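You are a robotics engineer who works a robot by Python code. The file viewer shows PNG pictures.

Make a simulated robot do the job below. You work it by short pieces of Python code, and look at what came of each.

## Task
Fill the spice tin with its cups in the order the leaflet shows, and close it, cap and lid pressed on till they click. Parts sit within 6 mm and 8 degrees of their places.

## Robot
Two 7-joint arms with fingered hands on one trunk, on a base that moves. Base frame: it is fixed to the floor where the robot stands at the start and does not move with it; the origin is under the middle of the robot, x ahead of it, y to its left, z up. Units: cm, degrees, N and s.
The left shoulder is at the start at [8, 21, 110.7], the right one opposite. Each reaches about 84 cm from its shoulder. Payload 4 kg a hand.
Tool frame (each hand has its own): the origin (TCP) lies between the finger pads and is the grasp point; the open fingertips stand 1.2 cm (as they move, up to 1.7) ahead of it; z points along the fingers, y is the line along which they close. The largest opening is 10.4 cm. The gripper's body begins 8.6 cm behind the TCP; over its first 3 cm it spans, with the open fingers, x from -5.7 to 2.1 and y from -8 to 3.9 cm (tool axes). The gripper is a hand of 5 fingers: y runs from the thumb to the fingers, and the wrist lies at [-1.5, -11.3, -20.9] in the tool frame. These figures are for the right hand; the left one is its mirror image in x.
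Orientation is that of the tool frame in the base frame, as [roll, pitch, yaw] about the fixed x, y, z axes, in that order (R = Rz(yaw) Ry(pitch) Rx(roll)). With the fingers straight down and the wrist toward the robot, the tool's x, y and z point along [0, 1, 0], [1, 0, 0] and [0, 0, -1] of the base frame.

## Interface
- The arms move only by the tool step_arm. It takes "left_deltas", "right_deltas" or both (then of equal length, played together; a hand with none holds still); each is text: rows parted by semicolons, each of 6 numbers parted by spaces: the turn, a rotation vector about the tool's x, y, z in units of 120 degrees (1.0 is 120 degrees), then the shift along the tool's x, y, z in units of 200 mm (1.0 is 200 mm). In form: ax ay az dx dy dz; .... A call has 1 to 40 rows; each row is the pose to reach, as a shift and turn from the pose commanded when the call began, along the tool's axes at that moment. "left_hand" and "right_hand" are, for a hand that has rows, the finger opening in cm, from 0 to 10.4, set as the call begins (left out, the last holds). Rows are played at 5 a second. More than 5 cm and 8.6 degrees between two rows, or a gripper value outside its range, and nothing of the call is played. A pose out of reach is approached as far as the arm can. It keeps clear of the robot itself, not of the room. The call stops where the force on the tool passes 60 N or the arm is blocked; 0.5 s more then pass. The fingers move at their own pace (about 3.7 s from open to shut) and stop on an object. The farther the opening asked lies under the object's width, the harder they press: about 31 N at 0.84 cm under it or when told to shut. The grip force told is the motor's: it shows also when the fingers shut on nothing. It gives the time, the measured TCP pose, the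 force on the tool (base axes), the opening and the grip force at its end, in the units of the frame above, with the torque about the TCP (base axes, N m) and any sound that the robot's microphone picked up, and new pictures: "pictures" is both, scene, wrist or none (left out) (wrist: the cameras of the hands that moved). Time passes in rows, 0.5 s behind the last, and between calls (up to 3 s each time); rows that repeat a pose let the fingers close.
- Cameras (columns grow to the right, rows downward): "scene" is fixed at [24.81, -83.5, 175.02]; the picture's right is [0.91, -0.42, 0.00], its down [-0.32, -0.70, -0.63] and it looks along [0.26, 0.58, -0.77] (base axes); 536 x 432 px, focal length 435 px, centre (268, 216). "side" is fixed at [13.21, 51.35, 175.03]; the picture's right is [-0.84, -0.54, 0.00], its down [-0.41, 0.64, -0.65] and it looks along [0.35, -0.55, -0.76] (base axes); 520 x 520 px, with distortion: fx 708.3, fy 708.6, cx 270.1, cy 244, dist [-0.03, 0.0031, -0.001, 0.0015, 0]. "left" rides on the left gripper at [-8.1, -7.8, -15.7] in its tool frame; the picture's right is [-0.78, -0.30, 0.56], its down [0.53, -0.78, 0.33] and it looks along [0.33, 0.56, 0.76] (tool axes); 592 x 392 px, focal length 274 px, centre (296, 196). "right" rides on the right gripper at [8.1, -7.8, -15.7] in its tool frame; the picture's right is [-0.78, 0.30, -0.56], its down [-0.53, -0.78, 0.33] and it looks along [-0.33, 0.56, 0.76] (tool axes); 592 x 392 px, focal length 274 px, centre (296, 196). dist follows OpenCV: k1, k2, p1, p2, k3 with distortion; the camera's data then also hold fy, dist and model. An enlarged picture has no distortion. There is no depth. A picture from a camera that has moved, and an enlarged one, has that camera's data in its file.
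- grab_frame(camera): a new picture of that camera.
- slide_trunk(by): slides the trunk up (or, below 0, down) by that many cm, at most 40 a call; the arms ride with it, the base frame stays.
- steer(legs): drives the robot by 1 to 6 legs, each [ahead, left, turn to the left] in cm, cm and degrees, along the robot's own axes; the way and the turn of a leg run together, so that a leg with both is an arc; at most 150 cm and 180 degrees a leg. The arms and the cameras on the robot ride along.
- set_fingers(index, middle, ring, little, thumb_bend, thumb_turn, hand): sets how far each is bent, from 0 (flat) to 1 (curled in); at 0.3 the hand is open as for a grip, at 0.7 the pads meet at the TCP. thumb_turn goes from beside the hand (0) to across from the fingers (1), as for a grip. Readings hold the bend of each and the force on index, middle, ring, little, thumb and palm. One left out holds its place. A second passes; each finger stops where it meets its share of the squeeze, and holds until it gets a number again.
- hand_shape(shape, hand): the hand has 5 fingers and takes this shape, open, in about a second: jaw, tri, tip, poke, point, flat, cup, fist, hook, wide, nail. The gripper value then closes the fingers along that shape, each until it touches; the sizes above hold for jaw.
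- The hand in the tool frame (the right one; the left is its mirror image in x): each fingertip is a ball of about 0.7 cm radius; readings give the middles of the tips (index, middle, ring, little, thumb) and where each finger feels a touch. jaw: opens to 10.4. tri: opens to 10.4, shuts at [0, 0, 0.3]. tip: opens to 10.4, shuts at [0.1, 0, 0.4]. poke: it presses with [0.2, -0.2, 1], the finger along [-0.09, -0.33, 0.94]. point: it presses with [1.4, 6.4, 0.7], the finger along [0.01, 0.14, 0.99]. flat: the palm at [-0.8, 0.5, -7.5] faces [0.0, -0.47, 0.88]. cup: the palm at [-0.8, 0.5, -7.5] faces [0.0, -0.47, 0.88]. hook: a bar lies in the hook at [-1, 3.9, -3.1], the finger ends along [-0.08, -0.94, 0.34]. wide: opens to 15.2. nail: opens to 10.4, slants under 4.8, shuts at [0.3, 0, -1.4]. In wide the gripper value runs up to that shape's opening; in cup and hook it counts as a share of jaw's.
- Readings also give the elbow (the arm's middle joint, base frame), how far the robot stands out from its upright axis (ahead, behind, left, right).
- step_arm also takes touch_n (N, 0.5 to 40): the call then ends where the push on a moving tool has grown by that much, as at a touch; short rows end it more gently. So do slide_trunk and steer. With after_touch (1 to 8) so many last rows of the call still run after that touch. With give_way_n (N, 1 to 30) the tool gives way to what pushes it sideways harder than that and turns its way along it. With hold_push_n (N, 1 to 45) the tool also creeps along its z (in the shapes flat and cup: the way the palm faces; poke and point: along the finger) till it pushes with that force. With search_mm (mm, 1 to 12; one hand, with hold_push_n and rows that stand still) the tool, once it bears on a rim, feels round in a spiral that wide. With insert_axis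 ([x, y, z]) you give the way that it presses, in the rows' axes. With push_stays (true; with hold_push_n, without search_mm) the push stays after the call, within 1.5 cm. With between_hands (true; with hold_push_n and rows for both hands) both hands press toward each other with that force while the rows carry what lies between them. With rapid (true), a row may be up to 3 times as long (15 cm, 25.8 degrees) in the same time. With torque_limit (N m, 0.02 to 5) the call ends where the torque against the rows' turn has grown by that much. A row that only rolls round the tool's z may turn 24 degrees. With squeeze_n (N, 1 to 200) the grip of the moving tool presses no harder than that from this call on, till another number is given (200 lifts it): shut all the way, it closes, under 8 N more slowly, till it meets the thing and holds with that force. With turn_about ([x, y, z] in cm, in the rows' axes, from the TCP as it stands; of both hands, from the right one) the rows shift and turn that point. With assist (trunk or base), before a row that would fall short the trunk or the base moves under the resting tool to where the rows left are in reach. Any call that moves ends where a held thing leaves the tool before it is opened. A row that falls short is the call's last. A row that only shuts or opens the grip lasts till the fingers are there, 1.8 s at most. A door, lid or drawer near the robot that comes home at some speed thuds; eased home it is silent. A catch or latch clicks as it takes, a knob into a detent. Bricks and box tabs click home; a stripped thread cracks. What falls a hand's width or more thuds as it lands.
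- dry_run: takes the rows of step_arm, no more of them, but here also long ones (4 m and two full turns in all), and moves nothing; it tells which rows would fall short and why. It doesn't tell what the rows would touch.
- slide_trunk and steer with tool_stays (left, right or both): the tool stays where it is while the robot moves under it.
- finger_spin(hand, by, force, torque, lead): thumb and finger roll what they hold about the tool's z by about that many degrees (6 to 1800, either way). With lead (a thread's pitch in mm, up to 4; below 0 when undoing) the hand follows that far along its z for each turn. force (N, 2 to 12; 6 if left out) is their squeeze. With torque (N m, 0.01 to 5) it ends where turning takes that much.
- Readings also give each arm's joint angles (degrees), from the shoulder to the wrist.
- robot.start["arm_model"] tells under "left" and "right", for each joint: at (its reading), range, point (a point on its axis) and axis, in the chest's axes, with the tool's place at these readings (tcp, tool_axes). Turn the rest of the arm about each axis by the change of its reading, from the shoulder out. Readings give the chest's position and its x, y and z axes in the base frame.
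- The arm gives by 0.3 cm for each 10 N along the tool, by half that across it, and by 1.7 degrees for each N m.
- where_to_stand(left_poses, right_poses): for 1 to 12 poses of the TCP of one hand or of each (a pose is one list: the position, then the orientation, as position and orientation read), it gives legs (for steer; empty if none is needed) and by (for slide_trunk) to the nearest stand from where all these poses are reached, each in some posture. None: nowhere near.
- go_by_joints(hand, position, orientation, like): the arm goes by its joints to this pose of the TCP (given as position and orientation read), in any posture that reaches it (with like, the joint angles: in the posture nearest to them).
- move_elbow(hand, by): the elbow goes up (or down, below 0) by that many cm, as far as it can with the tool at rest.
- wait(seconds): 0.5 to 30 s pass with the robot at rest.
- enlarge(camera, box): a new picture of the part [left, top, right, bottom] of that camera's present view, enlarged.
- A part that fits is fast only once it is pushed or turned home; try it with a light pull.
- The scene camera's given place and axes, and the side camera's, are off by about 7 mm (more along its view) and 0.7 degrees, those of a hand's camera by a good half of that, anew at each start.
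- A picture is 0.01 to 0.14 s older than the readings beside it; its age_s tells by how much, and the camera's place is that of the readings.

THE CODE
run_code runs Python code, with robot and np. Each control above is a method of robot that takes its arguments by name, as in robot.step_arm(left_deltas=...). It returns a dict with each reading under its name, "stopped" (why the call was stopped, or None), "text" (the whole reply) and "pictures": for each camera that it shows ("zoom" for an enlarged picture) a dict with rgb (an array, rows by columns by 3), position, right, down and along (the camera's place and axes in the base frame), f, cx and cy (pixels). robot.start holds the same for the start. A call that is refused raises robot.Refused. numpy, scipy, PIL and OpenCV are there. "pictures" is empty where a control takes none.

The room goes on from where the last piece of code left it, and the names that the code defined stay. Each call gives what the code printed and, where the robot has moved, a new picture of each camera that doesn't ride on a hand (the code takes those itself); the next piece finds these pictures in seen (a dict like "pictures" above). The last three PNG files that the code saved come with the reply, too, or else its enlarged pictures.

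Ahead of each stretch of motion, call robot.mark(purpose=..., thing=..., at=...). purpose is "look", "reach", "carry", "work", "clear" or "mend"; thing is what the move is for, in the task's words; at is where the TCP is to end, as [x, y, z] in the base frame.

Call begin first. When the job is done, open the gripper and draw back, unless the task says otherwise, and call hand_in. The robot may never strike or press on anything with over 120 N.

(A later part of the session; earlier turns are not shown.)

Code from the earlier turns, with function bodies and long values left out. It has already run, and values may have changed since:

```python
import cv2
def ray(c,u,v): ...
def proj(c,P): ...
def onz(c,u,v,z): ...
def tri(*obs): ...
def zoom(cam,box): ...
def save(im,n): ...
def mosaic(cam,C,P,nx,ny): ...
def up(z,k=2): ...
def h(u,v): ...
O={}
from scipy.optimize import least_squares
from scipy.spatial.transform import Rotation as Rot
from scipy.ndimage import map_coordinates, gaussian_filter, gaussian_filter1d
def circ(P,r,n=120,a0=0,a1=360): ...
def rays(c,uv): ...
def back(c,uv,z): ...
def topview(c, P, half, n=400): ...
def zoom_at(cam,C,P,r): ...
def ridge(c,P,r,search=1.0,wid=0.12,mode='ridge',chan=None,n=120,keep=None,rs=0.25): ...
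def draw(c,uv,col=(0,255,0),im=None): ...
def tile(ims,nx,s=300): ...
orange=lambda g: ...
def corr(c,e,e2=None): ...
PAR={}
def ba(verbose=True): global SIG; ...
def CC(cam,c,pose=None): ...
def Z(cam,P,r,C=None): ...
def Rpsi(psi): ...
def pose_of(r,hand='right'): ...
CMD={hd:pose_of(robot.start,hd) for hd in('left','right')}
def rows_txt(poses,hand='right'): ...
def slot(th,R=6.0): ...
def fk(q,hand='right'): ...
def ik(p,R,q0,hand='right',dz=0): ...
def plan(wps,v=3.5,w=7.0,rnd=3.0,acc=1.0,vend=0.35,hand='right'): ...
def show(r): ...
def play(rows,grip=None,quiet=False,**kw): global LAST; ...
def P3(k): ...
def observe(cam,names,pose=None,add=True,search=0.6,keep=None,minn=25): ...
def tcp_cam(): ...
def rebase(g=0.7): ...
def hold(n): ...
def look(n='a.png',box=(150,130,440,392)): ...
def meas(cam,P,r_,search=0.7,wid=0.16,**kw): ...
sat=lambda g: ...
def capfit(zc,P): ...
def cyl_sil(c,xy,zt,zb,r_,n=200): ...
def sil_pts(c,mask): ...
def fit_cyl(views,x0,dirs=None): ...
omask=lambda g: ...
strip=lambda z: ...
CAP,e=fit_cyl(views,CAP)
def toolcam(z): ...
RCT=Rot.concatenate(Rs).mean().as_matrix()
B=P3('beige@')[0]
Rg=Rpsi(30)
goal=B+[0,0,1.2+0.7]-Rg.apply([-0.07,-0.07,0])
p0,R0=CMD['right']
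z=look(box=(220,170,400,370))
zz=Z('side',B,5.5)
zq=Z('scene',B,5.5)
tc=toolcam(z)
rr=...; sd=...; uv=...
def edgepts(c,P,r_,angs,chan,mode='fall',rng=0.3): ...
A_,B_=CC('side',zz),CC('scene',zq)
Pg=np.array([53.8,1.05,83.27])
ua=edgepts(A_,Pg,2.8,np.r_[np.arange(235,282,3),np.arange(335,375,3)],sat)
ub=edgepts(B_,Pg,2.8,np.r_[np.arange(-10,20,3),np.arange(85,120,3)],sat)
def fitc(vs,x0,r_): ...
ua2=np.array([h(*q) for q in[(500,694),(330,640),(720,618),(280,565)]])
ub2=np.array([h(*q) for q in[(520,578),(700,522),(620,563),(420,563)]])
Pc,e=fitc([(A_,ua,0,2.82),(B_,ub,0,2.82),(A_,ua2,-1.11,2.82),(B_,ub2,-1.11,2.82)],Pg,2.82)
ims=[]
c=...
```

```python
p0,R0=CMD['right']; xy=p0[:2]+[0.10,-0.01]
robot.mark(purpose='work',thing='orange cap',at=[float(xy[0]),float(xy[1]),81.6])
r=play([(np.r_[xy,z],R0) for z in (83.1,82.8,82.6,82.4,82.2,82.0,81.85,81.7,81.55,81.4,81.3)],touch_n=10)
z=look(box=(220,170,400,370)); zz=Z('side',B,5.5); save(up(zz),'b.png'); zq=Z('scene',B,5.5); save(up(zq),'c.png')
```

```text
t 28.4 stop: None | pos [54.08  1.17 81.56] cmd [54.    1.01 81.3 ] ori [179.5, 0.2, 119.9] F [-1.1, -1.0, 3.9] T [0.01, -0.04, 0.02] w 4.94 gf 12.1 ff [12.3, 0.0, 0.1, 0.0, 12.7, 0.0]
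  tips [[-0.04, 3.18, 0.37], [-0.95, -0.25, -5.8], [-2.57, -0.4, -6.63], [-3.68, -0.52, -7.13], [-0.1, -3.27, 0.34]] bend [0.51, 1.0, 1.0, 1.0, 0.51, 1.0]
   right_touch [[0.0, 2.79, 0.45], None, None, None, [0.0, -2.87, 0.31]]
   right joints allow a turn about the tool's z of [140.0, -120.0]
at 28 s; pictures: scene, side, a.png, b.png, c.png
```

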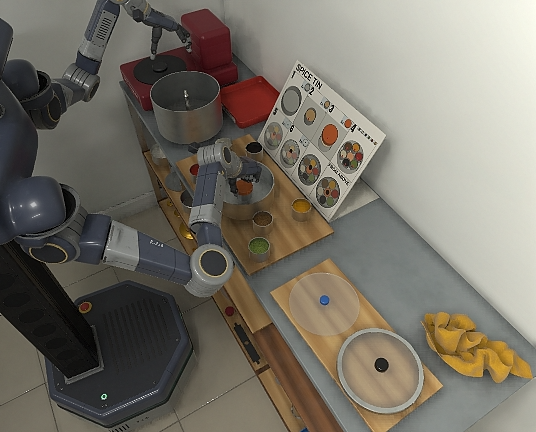

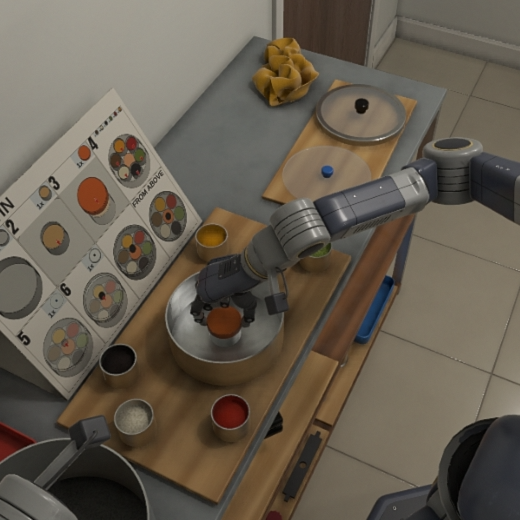

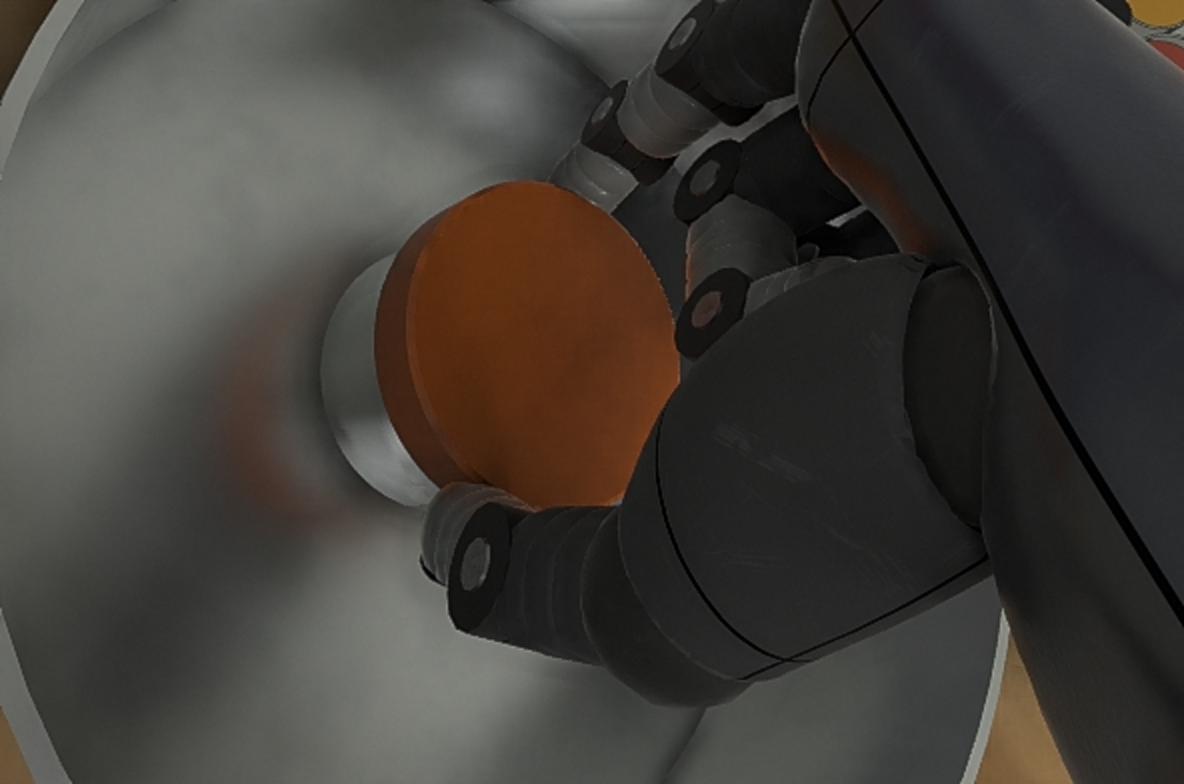

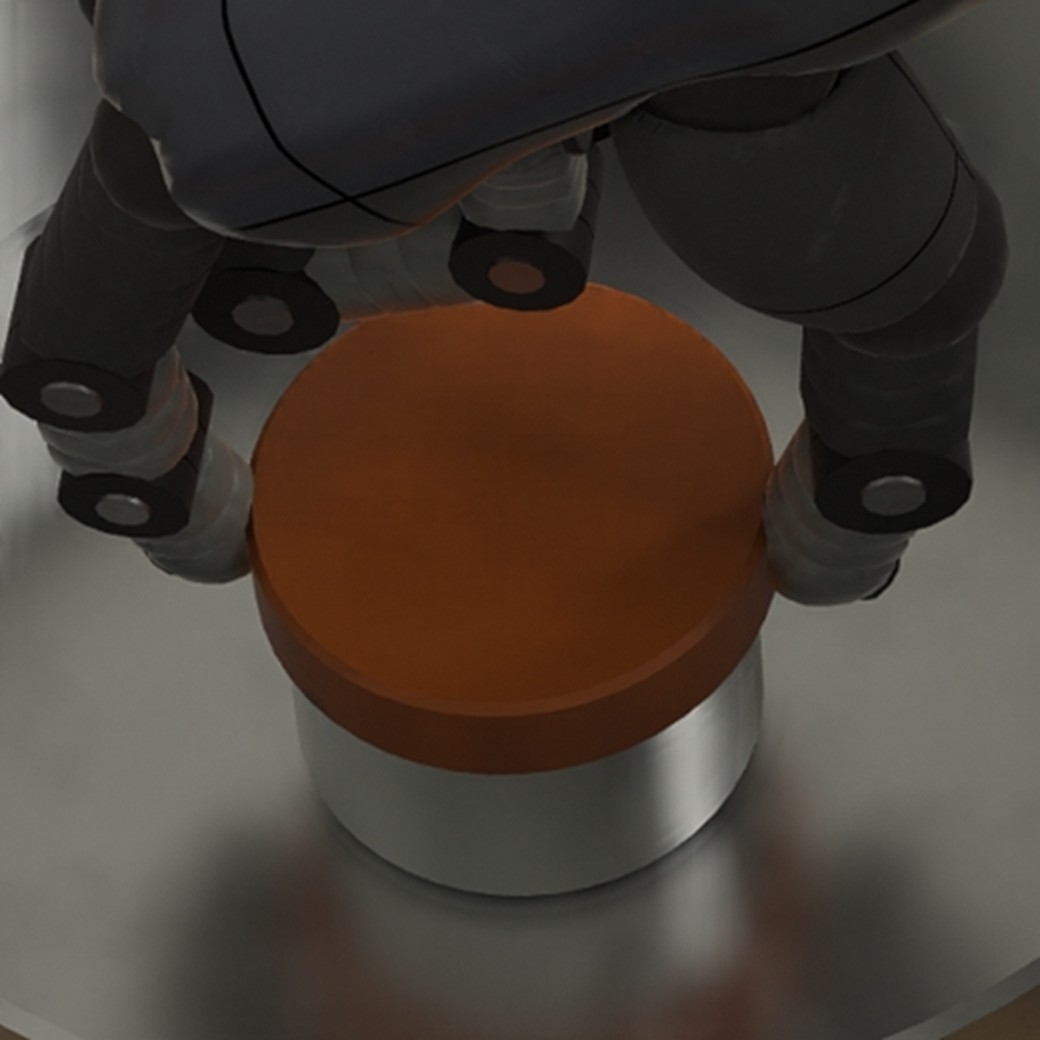

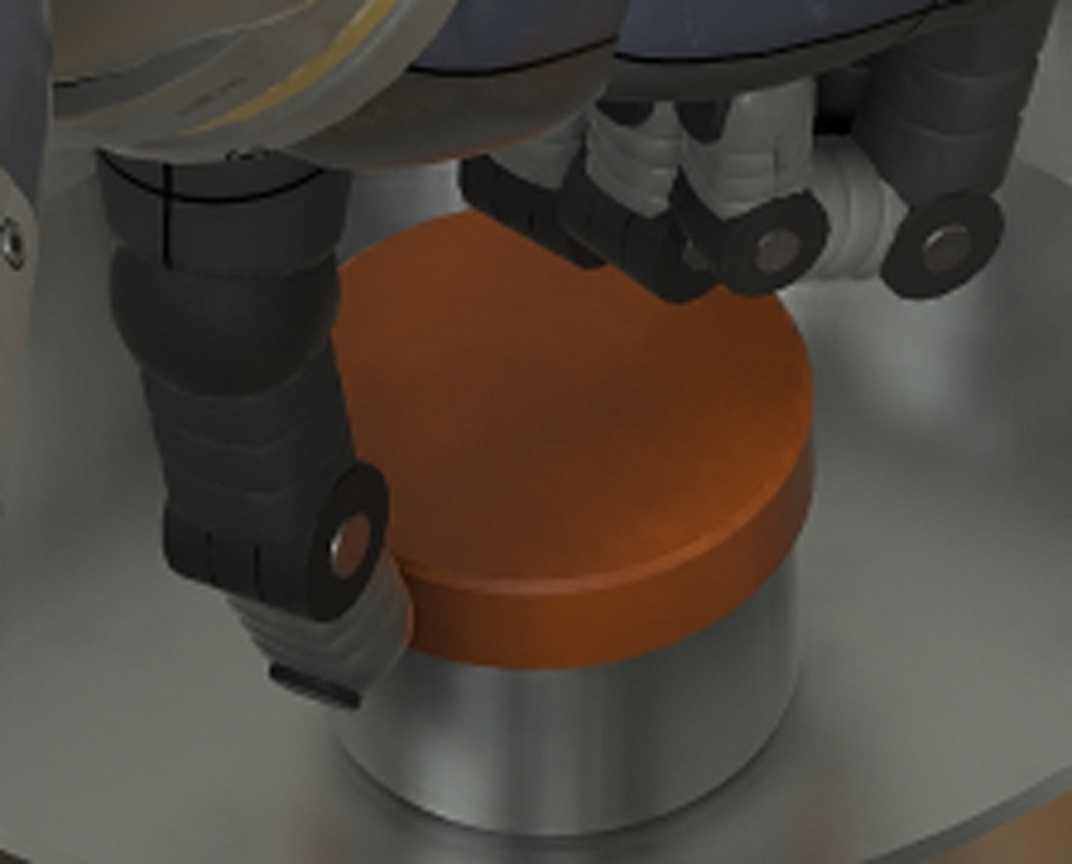

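```python
def capmeas(Pg):
    zz=Z('side',B,5.5); zq=Z('scene',B,5.5); A_,B_=CC('side',zz),CC('scene',zq); Pg=np.array(Pg,float)
    for it in range(2):
        ua=edgepts(A_,Pg-[0,0,1.11],2.82,np.arange(75,185,4),sat,rng=0.4); ub=edgepts(B_,Pg-[0,0,1.11],2.82,np.arange(235,310,4),sat,rng=0.4)
        Pg,e=fitc([(A_,ua,-1.11,2.82),(B_,ub,-1.11,2.82)],Pg,2.82)
    print('cap',Pg,e,'over rim',Pg[2]+0.09-B[2]); return Pg,zz,zq
Pg,zz,zq=capmeas([53.95,1.0,81.95])
p0,R0=CMD['right']; xy=p0[:2]+[-0.08,-0.03]
r=play([(np.r_[xy,z],R0) for z in (81.3,81.3,81.15,81.0,80.85,80.7,80.55,80.4)],grip=0,squeeze_n=30,touch_n=22)
Pg,zz,zq=capmeas(Pg); save(tile([up(zz),up(zq)],2,700),'b.png'); z=look(box=(220,170,400,370))
```

```text
cap [53.96  1.   81.85] 0.005918956829029209 over rim 0.4108069068636837
t 30.5 stop: None | pos [53.87  1.02 81.29] cmd [53.92  0.98 80.4 ] ori [179.1, 0.0, 120.2] F [-1.4, -0.6, 17.2] T [0.03, -0.05, 0.07] w 4.3 gf 30.1 ff [29.2, 0.1, 0.0, 0.0, 30.6, 0.0]
  tips [[-0.04, 3.18, 0.37], [-0.88, -0.33, -5.86], [-2.47, -0.46, -6.55], [-3.72, -0.59, -6.96], [0.18, -3.21, 0.29]] bend [0.51, 1.0, 1.0, 1.0, 0.55, 1.0]
   right_touch [[0.03, 2.83, 0.37], None, None, None, [0.1, -2.86, 0.29]]
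   right joints allow a turn about the tool's z of [140.0, -120.0]
   heard snap
cap [53.95  1.11 81.73] 0.006354981251059488 over rim 0.28471434781401683
at 30 s; pictures: scene, side, b.png, a.png
```

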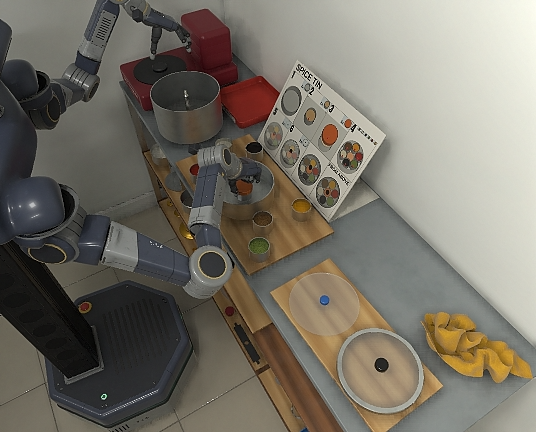

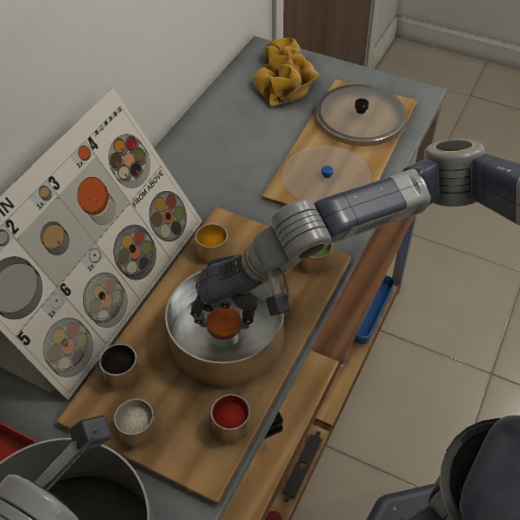

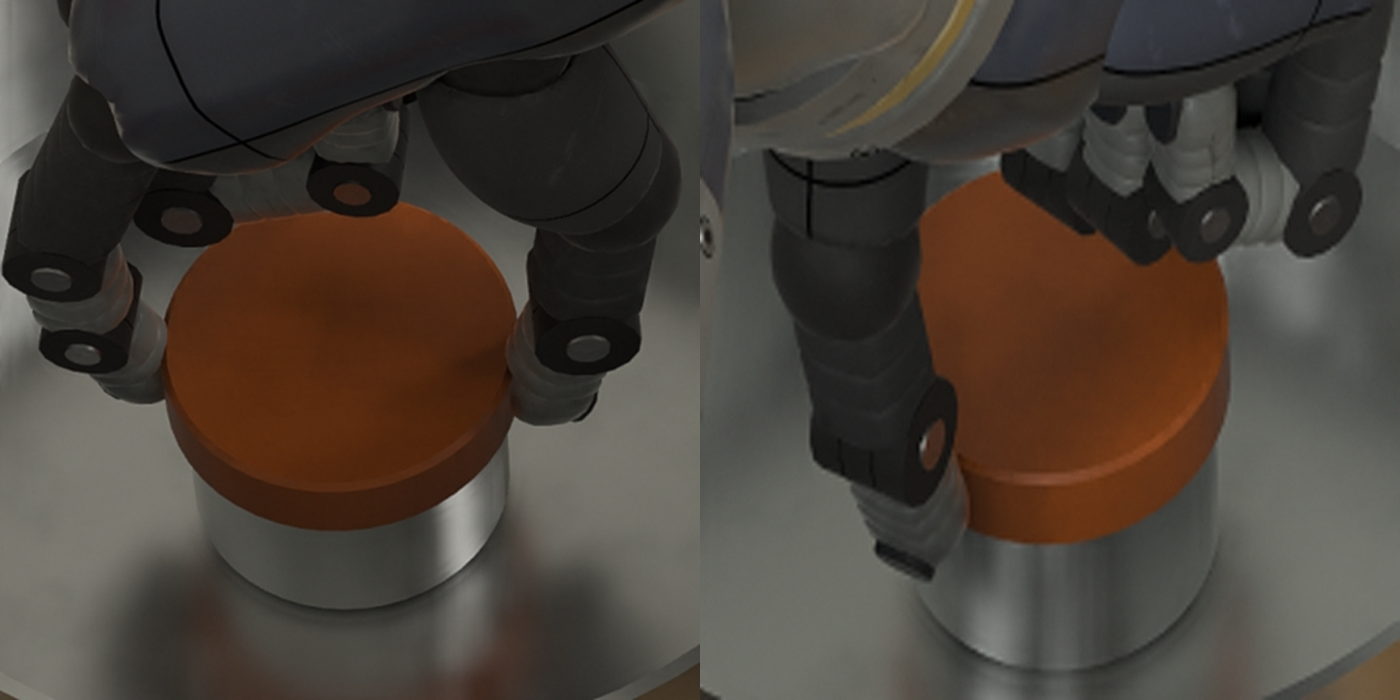

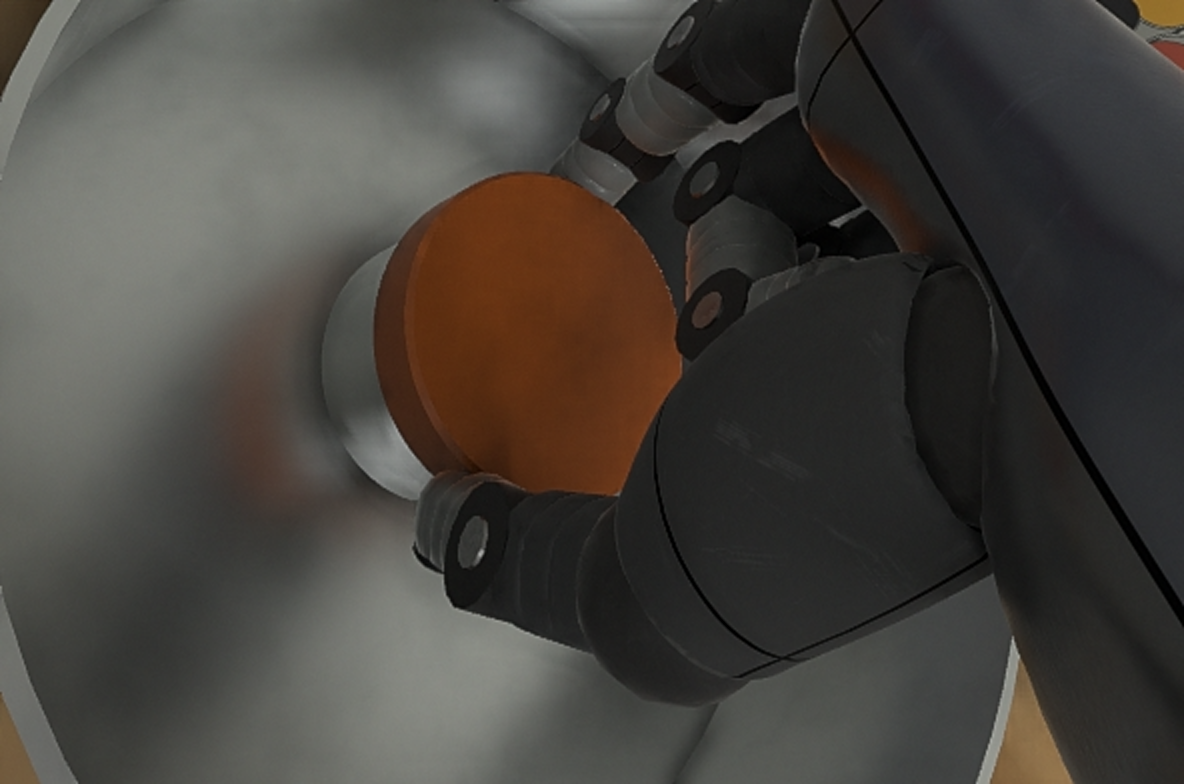

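```python
T=PAR['xy_tin']; p0,R0=CMD['right']; d=T-Pg[:2]; print(d)
robot.mark(purpose='work',thing='orange cap (light pull)',at=[float(p0[0]+d[0]),float(p0[1]+d[1]),81.9])
r=play([(np.r_[p0[:2]+f*d,z],R0) for f,z in ((0,80.9),(0,81.35),(0.3,81.7),(1,81.9))],grip=0,squeeze_n=12)
Pg,zz,zq=capmeas([*T,82.2]); save(tile([up(zz),up(zq)],2,700),'b.png'); z=look(box=(220,170,400,370))
observe('side',['tin'],add=False)
```

```text
[-0.22 -0.19]
t 31.8 stop: None | pos [53.56  0.85 81.84] cmd [53.71  0.79 81.9 ] ori [-179.9, 0.1, 120.1] F [0.1, -0.2, -0.3] T [0.01, -0.01, -0.03] w 4.81 gf 12.0 ff [12.8, 0.1, 0.0, 0.0, 12.7, 0.1]
  tips [[-0.13, 3.09, 0.39], [-0.88, -0.33, -5.86], [-2.56, -0.55, -6.54], [-3.75, -0.57, -7.07], [0.11, -3.39, 0.27]] bend [0.51, 1.0, 1.0, 1.0, 0.53, 1.0]
   right_touch [[-0.03, 2.77, 0.44], None, None, None, [0.11, -2.9, 0.37]]
   right joints allow a turn about the tool's z of [150.0, -120.0]
cap [53.55  0.69 82.06] 0.004870888947468455 over rim 0.6204436029157279
side tin [53.74  0.92 84.13] d [ 0.01 -0.01] r 9.145 72 0.012
at 32 s; pictures: scene, side, b.png, a.png
```

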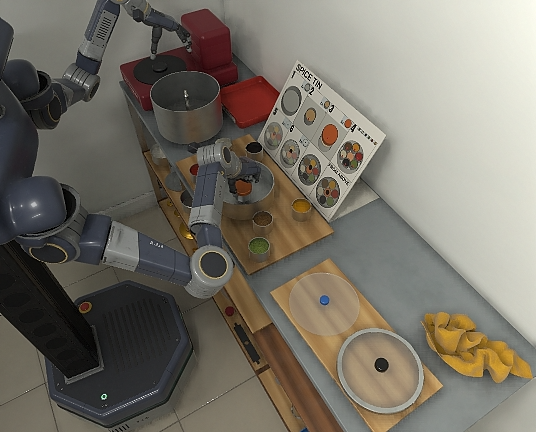

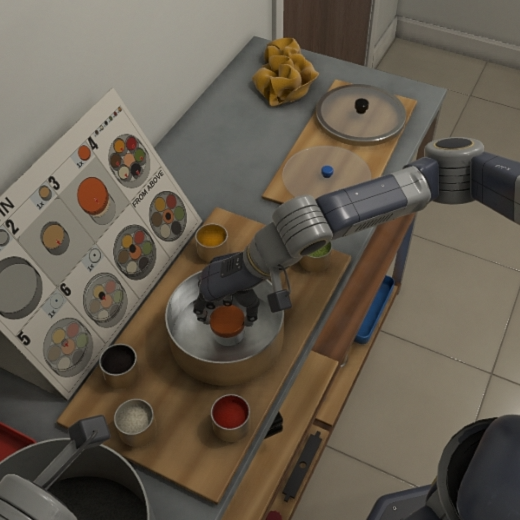

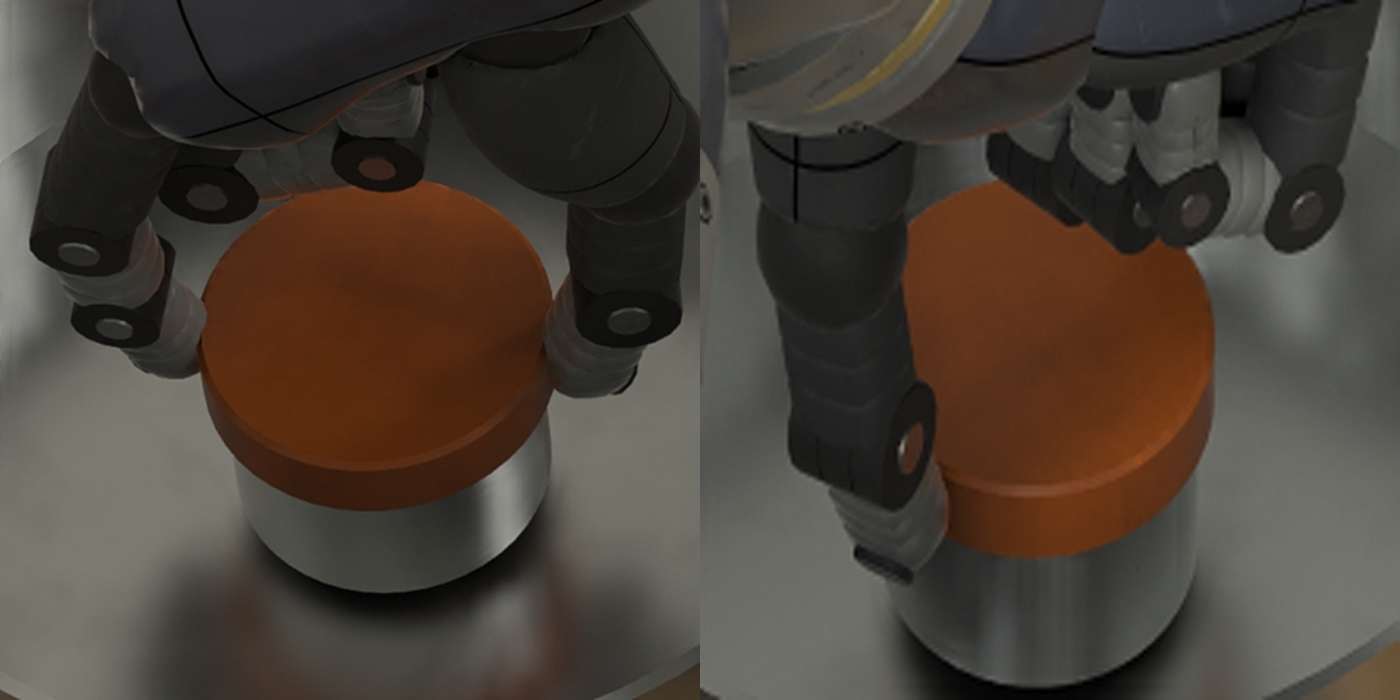

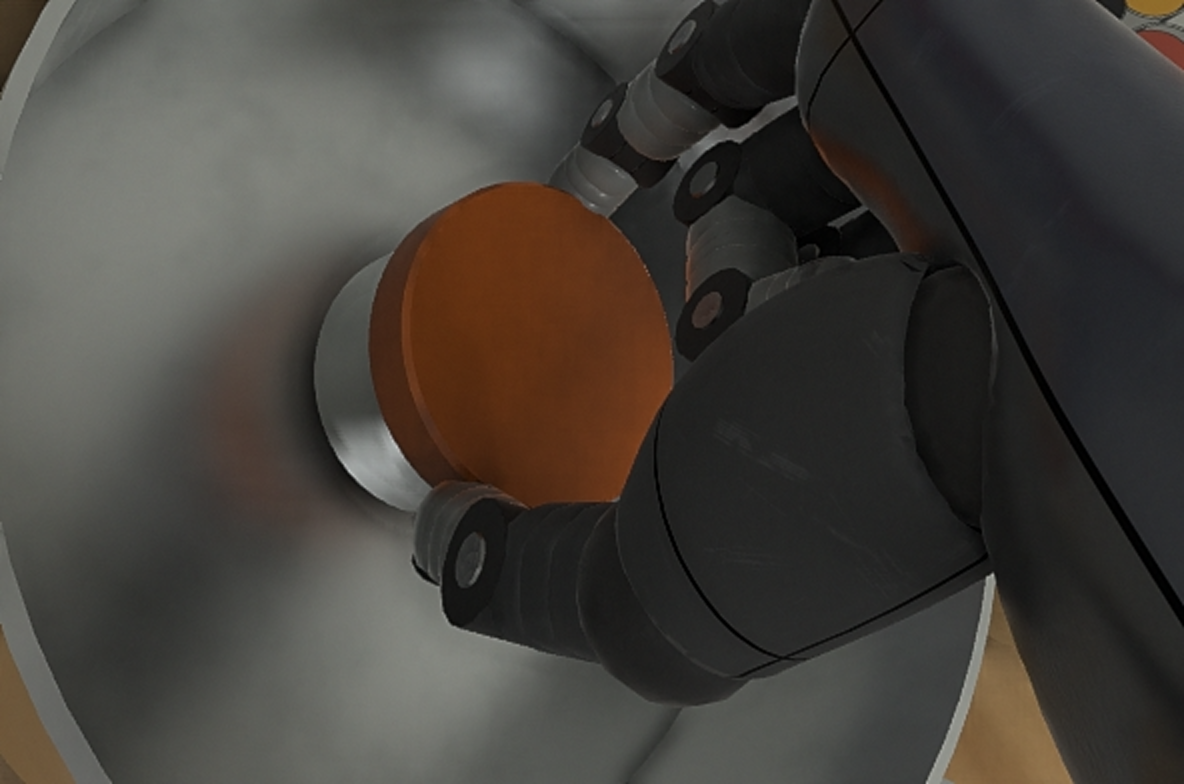

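```python
p0,R0=CMD['right']; d=(T-Pg[:2])*0.9
robot.mark(purpose='carry',thing='capped centre cup',at=[float(p0[0]+d[0]),float(p0[1]+d[1]),81.5])
r=play([(np.r_[p0[:2]+f*d,z],R0) for f,z in ((0.8,81.82),(1,81.66),(1,81.52))])
Pg,zz,zq=capmeas([*T,81.73]); print(Pg[:2]-T); save(tile([up(zz),up(zq)],2,700),'b.png'); rebase(0)
```

```text
t 33.3 stop: None | pos [53.9   0.99 81.54] cmd [53.87  1.   81.52] ori [180.0, 0.0, 120.1] F [-0.6, 0.0, 1.2] T [0.04, -0.07, 0.0] w 4.79 gf 12.1 ff [12.6, 0.0, 0.0, 0.0, 12.2, 0.0]
  tips [[-0.13, 3.23, 0.42], [-0.88, -0.33, -5.86], [-2.56, -0.55, -6.54], [-3.75, -0.57, -7.07], [0.07, -3.21, 0.26]] bend [0.5, 1.0, 1.0, 1.0, 0.53, 1.0]
   right_touch [[-0.14, 2.75, 0.39], None, None, None, [0.01, -2.82, 0.26]]
   right joints allow a turn about the tool's z of [140.0, -120.0]
cap [53.81  0.86 81.81] 0.0052612502317490595 over rim 0.3672262738982255
[ 0.08 -0.06]
reading [53.9   0.99 81.54] by cam [53.86  1.06 81.49] cmd [53.87  1.   81.52]
at 33 s; pictures: scene, side, b.png
```

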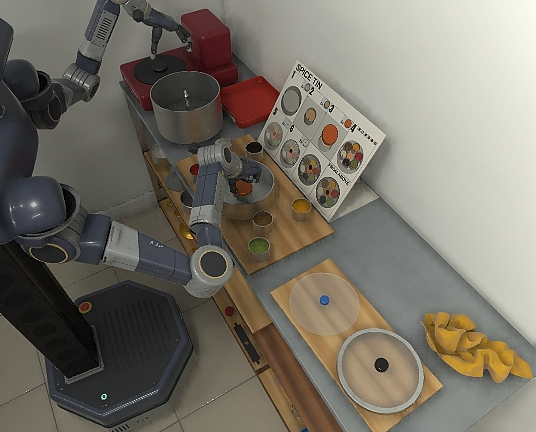

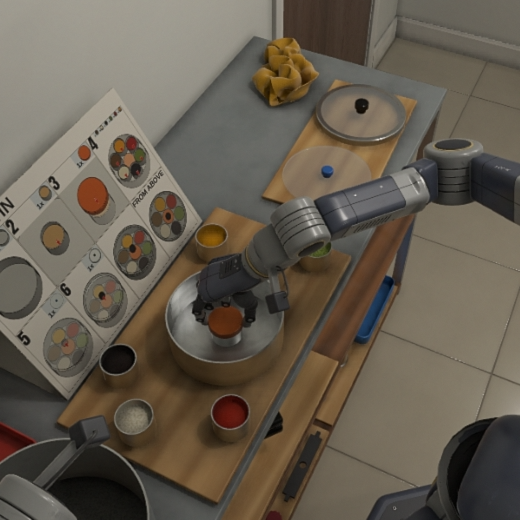

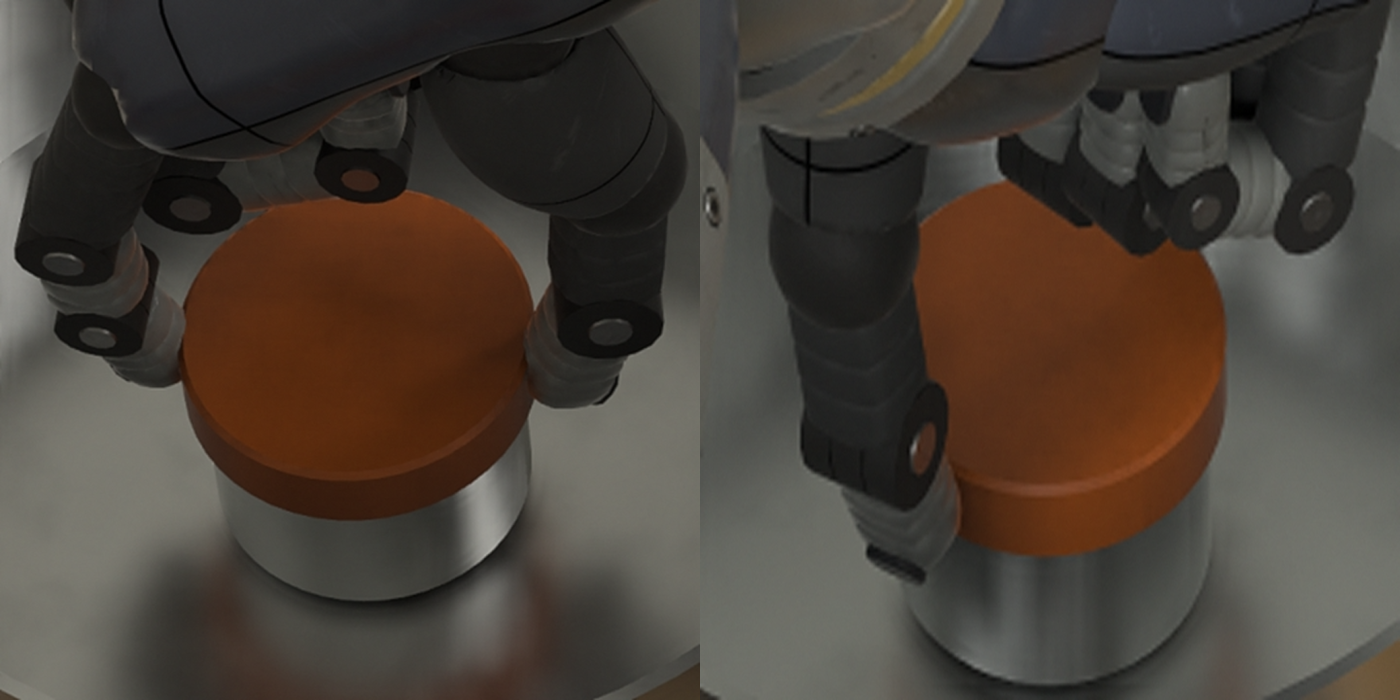

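```python
def finger_spheres(w):
    a=w/2
    segs=[((0,a+.7,.38,.72),(.2,a+.7+.35+.12*(7-w),-1.35,.75)),((.2,a+.7+.35+.12*(7-w),-1.35,.75),(.5,4.5-.2*(7-w),-3.8,.85)),
          ((0,-a-.8,.3,.85),(.15,-4.85+.38*(7-w),-2.27,.95)),((.15,-4.85+.38*(7-w),-2.27,.95),(.4,-4.9+.25*(7-w),-5.3,1.1)),
          ((-.95,.2,-3.2,.75),(-.9,2.9,-3.35,.85)),((-2.55,0,-3.9,.75),(-2.6,2.6,-3.9,.85)),((-3.8,-.1,-4.7,.75),(-4.2,2.2,-5,.8))]
    return np.array([np.array(p)*(1-t)+np.array(q)*t for p,q in segs for t in np.linspace(0,1,8)])
def clear(tcp,R,w,cyls,zrim=81.93):
    S=finger_spheres(w); Q=tcp+R.apply(S[:,:3]); r_=S[:,3]
    rad=np.linalg.norm(Q[:,:2]-T,axis=1); dw=np.hypot(np.maximum(abs(rad-9.14)-.08,0),np.maximum(Q[:,2]-84.12,0))-r_
    dc=[(np.hypot(np.maximum(np.linalg.norm(Q[:,:2]-c,axis=1)-2.82,0),np.maximum(Q[:,2]-zrim,0))-r_).min() for c in cyls]
    return dw.min(),min(dc)
TH=dict(brown=66,white=126,black=186,green=246,red=306,yellow=6)
def Rt(psi,tilt=0): return Rpsi(psi)*Rot.from_euler('y',-tilt,degrees=True)
print(Rt(0,10).apply([-2.5,0,-4]),Rt(0,0).apply([-2.5,0,-4]))
placed=[T]
for k,ps in dict(brown=range(-30,5,5),white=range(35,70,5),black=range(95,130,5),green=range(-25,10,5),red=range(35,70,5),yellow=range(90,103,3)).items():
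    for tilt,ox in ([(0,0)] if k in('brown','white','black') else [(0,0),(8,0)] if k!='yellow' else [(0,0),(0,.3),(0,.5),(8,.5)]):
        print(k,tilt,ox,[(p_,*np.round(clear(np.r_[slot(TH[k]),81.93-0.45]-Rpsi(p_).apply([ox,0,0]),Rt(p_,tilt),6.3,placed),2).tolist()) for p_ in ps])
    placed.append(slot(TH[k]))
print('board heading',np.degrees(np.arctan2(*(O['a1']-O['a2'])[[1,0]])))
```

```text
[-0.   -1.77  4.37] [-0.  -2.5  4. ]
brown 0 0 [(-30, 0.01, 2.71), (-25, 0.32, 2.74), (-20, 0.33, 2.76), (-15, 0.05, 2.77), (-10, -0.21, 2.67), (-5, -0.45, 2.34), (0, -0.65, 2.02)]
white 0 0 [(35, 0.32, -0.32), (40, 0.33, -0.0), (45, 0.05, 0.32), (50, -0.21, 0.65), (55, -0.45, 0.99), (60, -0.65, 1.32), (65, -0.79, 1.66)]
black 0 0 [(95, 0.32, -0.32), (100, 0.33, -0.0), (105, 0.05, 0.32), (110, -0.21, 0.65), (115, -0.45, 0.99), (120, -0.65, 1.32), (125, -0.79, 1.66)]
green 0 0 [(-25, 0.41, -0.62), (-20, 0.42, -0.28), (-15, 0.11, 0.07), (-10, -0.18, 0.43), (-5, -0.46, 0.79), (0, -0.72, 1.15), (5, -0.95, 1.51)]
green 8 0 [(-25, 0.84, -0.68), (-20, 0.66, -0.34), (-15, 0.34, -0.02), (-10, 0.04, 0.33), (-5, -0.25, 0.69), (0, -0.52, 1.05), (5, -0.78, 1.41)]
red 0 0 [(35, 0.41, -0.62), (40, 0.42, -0.28), (45, 0.11, 0.07), (50, -0.18, 0.43), (55, -0.46, 0.79), (60, -0.72, 1.15), (65, -0.95, 1.51)]
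red 8 0 [(35, 0.84, -0.68), (40, 0.66, -0.34), (45, 0.34, -0.02), (50, 0.04, 0.33), (55, -0.25, 0.69), (60, -0.52, 1.05), (65, -0.78, 1.41)]
yellow 0 0 [(90, 0.41, -0.88), (93, 0.41, -0.76), (96, 0.41, -0.56), (99, 0.42, -0.61), (102, 0.29, -0.73)]
yellow 0 0.3 [(90, 0.43, -0.68), (93, 0.42, -0.48), (96, 0.41, -0.27), (99, 0.25, -0.36), (102, 0.07, -0.53)]
yellow 0 0.5 [(90, 0.29, -0.5), (93, 0.38, -0.29), (96, 0.28, -0.08), (99, 0.09, -0.18), (102, -0.08, -0.37)]
yellow 8 0.5 [(90, 0.43, -0.56), (93, 0.58, -0.35), (96, 0.53, -0.17), (99, 0.34, -0.26), (102, 0.16, -0.45)]
board heading 5.882271120522108
at 33 s; pictures: none, as the robot has not moved
```

```python
TH=dict(brown=66+2.4,white=126+1.2,black=186,green=246-1.2,red=306-2.4,yellow=6)
placed=[T]; GP={}
for k in TH:
    c0=(TH[k]-90+60)%180-60; res=[]
    for tilt in ([0] if k in('brown','white','black') else [0,6]):
        for ox in ([0] if k=='brown' else [0,-.15,-.3] if k in('white','black') else [0,.15,.3] if k!='yellow' else [.2,.35,.5]):
            best=max(((min(c:=clear(np.r_[slot(TH[k],5.98),81.93-0.25]-Rpsi(p_).apply([ox,0,0]),Rt(p_,tilt),6.1,placed)),p_,c) for p_ in np.arange(c0-6,c0+20,1.)))
            print(k,'tilt',tilt,'ox',ox,'psi',round(best[1],1),np.array(best[2]))
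    placed.append(slot(TH[k],5.98))
```

```text
brown tilt 0 ox 0 psi -20.6 [0.52 2.94]
white tilt 0 ox 0 psi 46.2 [0.15 0.2 ]
white tilt 0 ox -0.15 psi 43.2 [0.19 0.16]
white tilt 0 ox -0.3 psi 41.2 [0.18 0.17]
black tilt 0 ox 0 psi 105.0 [0.15 0.2 ]
black tilt 0 ox -0.15 psi 102.0 [0.19 0.16]
black tilt 0 ox -0.3 psi 100.0 [0.18 0.17]
green tilt 0 ox 0 psi -14.2 [0.07 0.11]
green tilt 0 ox 0.15 psi -16.2 [0.08 0.11]
green tilt 0 ox 0.3 psi -18.2 [0.08 0.12]
green tilt 6 ox 0 psi -13.2 [0.18 0.13]
green tilt 6 ox 0.15 psi -15.2 [0.19 0.14]
green tilt 6 ox 0.3 psi -17.2 [0.2  0.15]
red tilt 0 ox 0 psi 44.6 [0.07 0.11]
red tilt 0 ox 0.15 psi 42.6 [0.08 0.11]
red tilt 0 ox 0.3 psi 40.6 [0.08 0.12]
red tilt 6 ox 0 psi 45.6 [0.18 0.13]
red tilt 6 ox 0.15 psi 43.6 [0.19 0.14]
red tilt 6 ox 0.3 psi 41.6 [0.2  0.15]
yellow tilt 0 ox 0.2 psi 97.0 [ 0.52 -0.02]
yellow tilt 0 ox 0.35 psi 97.0 [0.4  0.12]
yellow tilt 0 ox 0.5 psi 97.0 [0.28 0.25]
yellow tilt 6 ox 0.2 psi 97.0 [ 0.71 -0.06]
yellow tilt 6 ox 0.35 psi 97.0 [0.59 0.07]
yellow tilt 6 ox 0.5 psi 97.0 [0.47 0.2 ]
at 33 s; pictures: none, as the robot has not moved
```

```python
fl=lambda p:[round(float(v),2) for v in p]
p0,R0=CMD['right']
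robot.mark(purpose='clear',thing='orange cap',at=fl(p0))
r=play(hold(1),grip=6.9,quiet=True)
ZG=PAR['z_cup'][0]-0.33
Rg=Rpsi(0); goal=np.r_[PAR['xy_brown'],ZG]-Rg.apply([0,-0.12,0])
robot.mark(purpose='reach',thing='brown spice cup',at=fl(goal))
rows=plan([([p0[0],p0[1],87.5],R0),([goal[0],goal[1],87.5],Rg),(goal,Rg)],v=2.8,rnd=[4,2.5])
r=play(rows)
def cupmeas(P,cams=('side','right')):
    return [meas(c,P,2.66,mode='fall',chan=sat,wid=0.08,search=0.6,rs=0.05) for c in cams]
ms=[meas(c,P3('brown')[0],2.74) for c in('side','right')]; rebase(0)
Pg,zz,zq=capmeas([*T,81.73]); print(Pg[:2]-T)
save(tile([m['im'] for m in ms]+[zz['rgb'],zq['rgb']],4,450),'b.png'); z=look()
```

```text
t 38.0 stop: None | pos [ 54.2  -12.65  81.11] cmd [ 54.26 -12.56  81.21] ori [-179.9, 0.1, 90.1] F [-0.1, -0.3, 0.0] T [0.0, 0.05, -0.01] w 7.09 gf 0.0 ff [0.0, 0.0, 0.0, 0.0, 0.0, 0.1]
  tips [[-0.03, 4.22, 0.47], [-0.91, -0.39, -4.67], [-2.52, -0.7, -5.55], [-3.74, -0.74, -6.17], [-0.05, -4.34, 0.26]] bend [0.43, 0.93, 0.95, 0.96, 0.43, 1.0]
   right joints allow a turn about the tool's z of [140.0, -190.0]
side [ 54.13 -12.56  81.54] r 2.735 67 0.017 in tool [ 0.   -0.14 -0.33]
right [ 54.16 -12.27  81.54] r 2.711 93 0.013 in tool [ 0.3  -0.1  -0.33]
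reading [ 54.2  -12.65  81.11] by cam [ 54.25 -12.37  81.03] cmd [ 54.26 -12.56  81.21]
cap [53.68  0.92 81.95] 0.006718207717645974 over rim 0.5025723842867933
[-0.06 -0.  ]
at 38 s; pictures: scene, side, b.png, a.png
```

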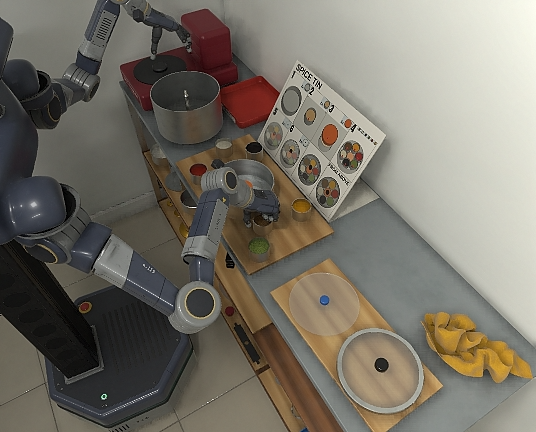

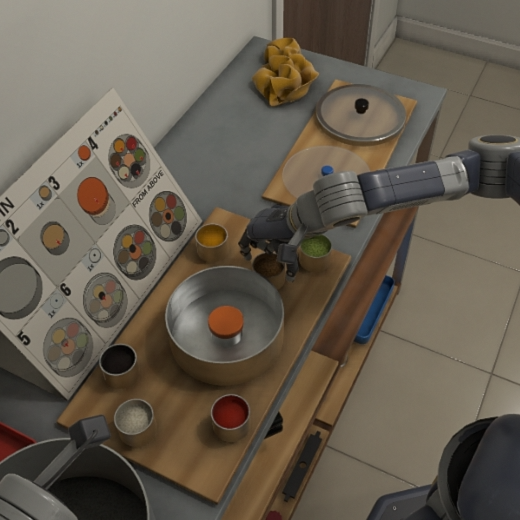

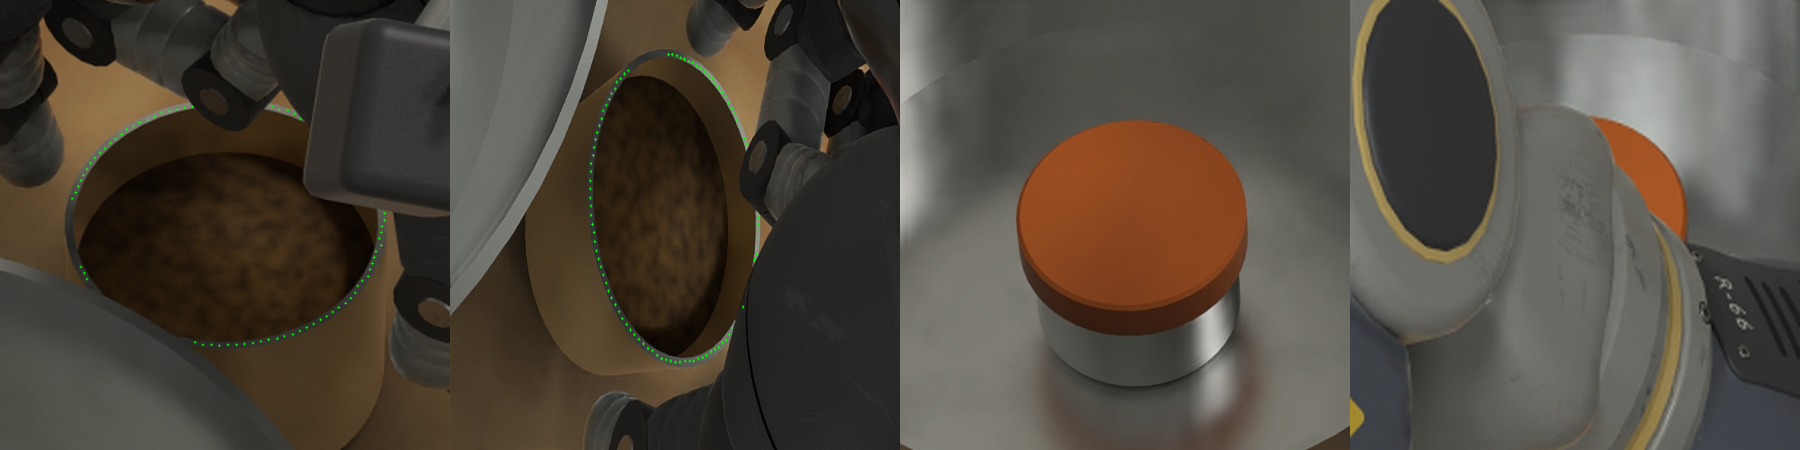

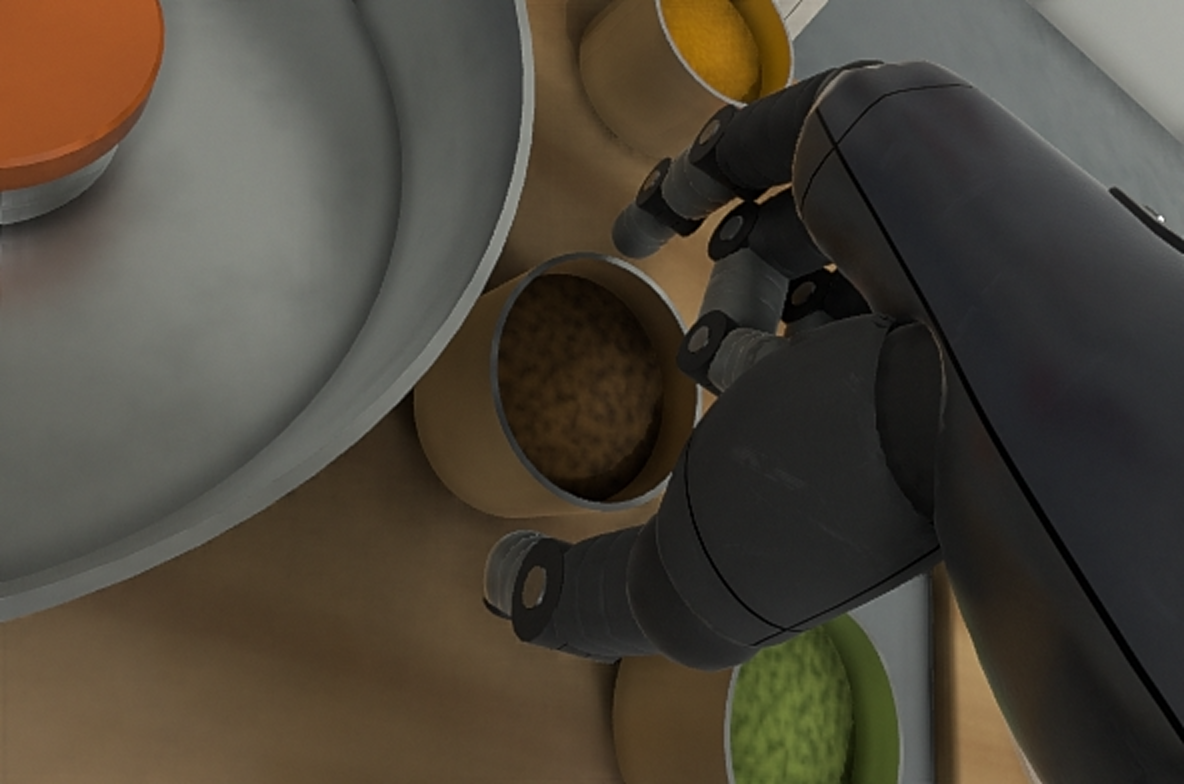

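```python
def handcam(z):
    p,R=CMD['right']; c=dict(z); c['position']=p+R.apply([8.1,-7.8,-15.7]); c['right'],c['down'],c['along']=(R.as_matrix()@RCT).T
    return CC('right',c)
BOX=(220,170,400,370)
def rimfit(c,P,how='sat',search=0.6):
    if how=='sat': Pc,rr,uv,sd=ridge(c,np.array(P,float),2.66,search=search,wid=0.08,mode='fall',chan=sat,rs=0.05)
    else: Pc,rr,uv,sd=ridge(c,np.array(P,float),2.74,search=search,wid=0.16,rs=0.05); rr-=0.08
    im=c['rgb'].copy()
    for u,v in uv: cv2.circle(im,(int(round(u)),int(round(v))),1,(0,255,0),-1)
    return Pc,rr,uv,im
def inhand(dz,how='sat',cams=('hand','side')):
    p,R=CMD['right']; Rl=Rpsi(R.as_euler('ZYX',degrees=True)[0]-90); out=[]; ims=[]
    for cam in cams:
        c=handcam(zoom('right',BOX)) if cam=='hand' else CC(cam,Z(cam,p+[0,0,dz-1],6))
        Pc,rr,uv,im=rimfit(c,p+[0,0,dz],how); out.append(Pc); ims.append(im)
        print(cam,Pc,'r %.3f n %d'%(rr,len(uv)),'in tool',Rl.inv().apply(Pc-p),'polar %.2f %.1f'%(np.linalg.norm(Pc[:2]-T),np.degrees(np.arctan2(*(Pc[:2]-T)[::-1]))%360))
    return out,ims
def side_by_side(ims,H=640):
    return np.hstack([cv2.resize(i,(int(i.shape[1]*H/i.shape[0]),H),interpolation=cv2.INTER_CUBIC) for i in ims])
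def carry_check(rows,off,hgt=3.9):
    m=9; pts=[CMD['right']]+rows
    for (a,Ra),(b,Rb) in zip(pts,pts[1:]):
        for t in np.linspace(0,1,6):
            c=(a+Ra.apply(off))*(1-t)+(b+Rb.apply(off))*t; zb=(a*(1-t)+b*t)[2]-hgt
            m=min(m,np.hypot(max(abs(np.linalg.norm(c[:2]-T)-9.14)-2.9,0),max(zb-84.12,0)))
    return round(m,2)
r=play(hold(1),grip=0,squeeze_n=8)
out,ims=inhand(0.42); save(side_by_side(ims),'a.png')
p0,R0=CMD['right']; off=R0.inv().apply(np.r_[(out[0][:2]+out[1][:2])/2-p0[:2],0])
Rg=Rpsi(-17); goal=np.r_[slot(TH['brown'],5.7),86.5]-Rg.apply(off)
rows=plan([([p0[0],p0[1],90.5],R0),([goal[0],goal[1],90.5],Rg),(goal,Rg)],v=2.5,rnd=[3,3]); print(off,len(rows),carry_check(rows,off))
print(robot.dry_run(right_deltas=rows_txt(rows))['text'])
if 4.6<r['right_grip_width']<5.6 and np.abs(off).max()<0.45:
    robot.mark(purpose='carry',thing='brown spice cup',at=fl(np.r_[slot(TH['brown'],5.98),81.6]-Rg.apply(off)))
    r=play(rows); out,ims=inhand(0.42,cams=('hand','side','scene')); save(side_by_side(ims,560),'b.png'); rebase(0)
```

```text
t 39.7 stop: None | pos [ 54.21 -12.66  81.09] cmd [ 54.26 -12.56  81.21] ori [-179.9, 0.1, 90.1] F [-0.1, 0.8, 0.4] T [-0.01, -0.01, 0.01] w 5.03 gf 8.1 ff [8.0, 0.0, 0.0, 0.0, 7.9, 0.0]
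  tips [[-0.08, 3.24, 0.43], [-0.9, -0.43, -5.34], [-2.42, -0.69, -6.17], [-3.58, -0.88, -6.62], [-0.01, -3.39, 0.31]] bend [0.51, 0.96, 0.99, 0.99, 0.5, 1.0]
   left_mean force [0.18, -0.09, 0.04]
   right_mean force [0.12, -0.08, 0.03]
   right_touch [[0.06, 2.65, 0.39], None, None, None, [0.02, -2.84, 0.34]]
   right joints allow a turn about the tool's z of [140.0, -190.0]
hand [ 54.13 -12.49  81.63] r 2.639 n 108 in tool [ 0.07 -0.13 -0.42] polar 13.42 271.7
side [ 54.05 -12.5   81.63] r 2.648 n 86 in tool [ 0.07 -0.22 -0.42] polar 13.43 271.3
[ 0.07 -0.17 -0.  ] 15 0.54
every row is in reach
right fingertips at the last pose, as now bent (base frame): [[59.0, 5.2, 86.1], [55.3, 5.4, 91.8], [54.6, 4.0, 92.6], [54.1, 2.9, 93.1], [52.7, 7.1, 86.2]]
t 43.2 stop: None | pos [56.06  6.22 86.28] cmd [55.98  6.11 86.5 ] ori [179.9, 0.2, 73.2] F [0.2, -0.4, -1.2] T [0.01, 0.01, 0.04] w 5.04 gf 7.9 ff [7.5, 0.1, 0.1, 0.0, 7.5, 0.1]
  tips [[-0.08, 3.24, 0.43], [-0.94, -0.18, -5.84], [-2.58, -0.48, -6.48], [-3.68, -0.57, -6.91], [-0.01, -3.39, 0.31]] bend [0.5, 1.0, 1.0, 1.0, 0.5, 1.0]
   right_touch [[0.11, 2.83, 0.52], None, None, None, [0.05, -2.74, 0.36]]
   right joints allow a turn about the tool's z of [70.0, -140.0]
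hand [55.91  6.21 86.92] r 2.628 n 113 in tool [ 0.08 -0.1  -0.42] polar 5.72 67.6
side [55.92  6.2  86.92] r 2.646 n 33 in tool [ 0.07 -0.09 -0.42] polar 5.71 67.5
scene [55.95  6.06 86.92] r 2.647 n 77 in tool [-0.05 -0.01 -0.42] polar 5.59 66.6
reading [56.06  6.22 86.28] by cam [56.1   6.23 86.38] cmd [55.98  6.11 86.5 ]
at 43 s; pictures: scene, side, a.png
```

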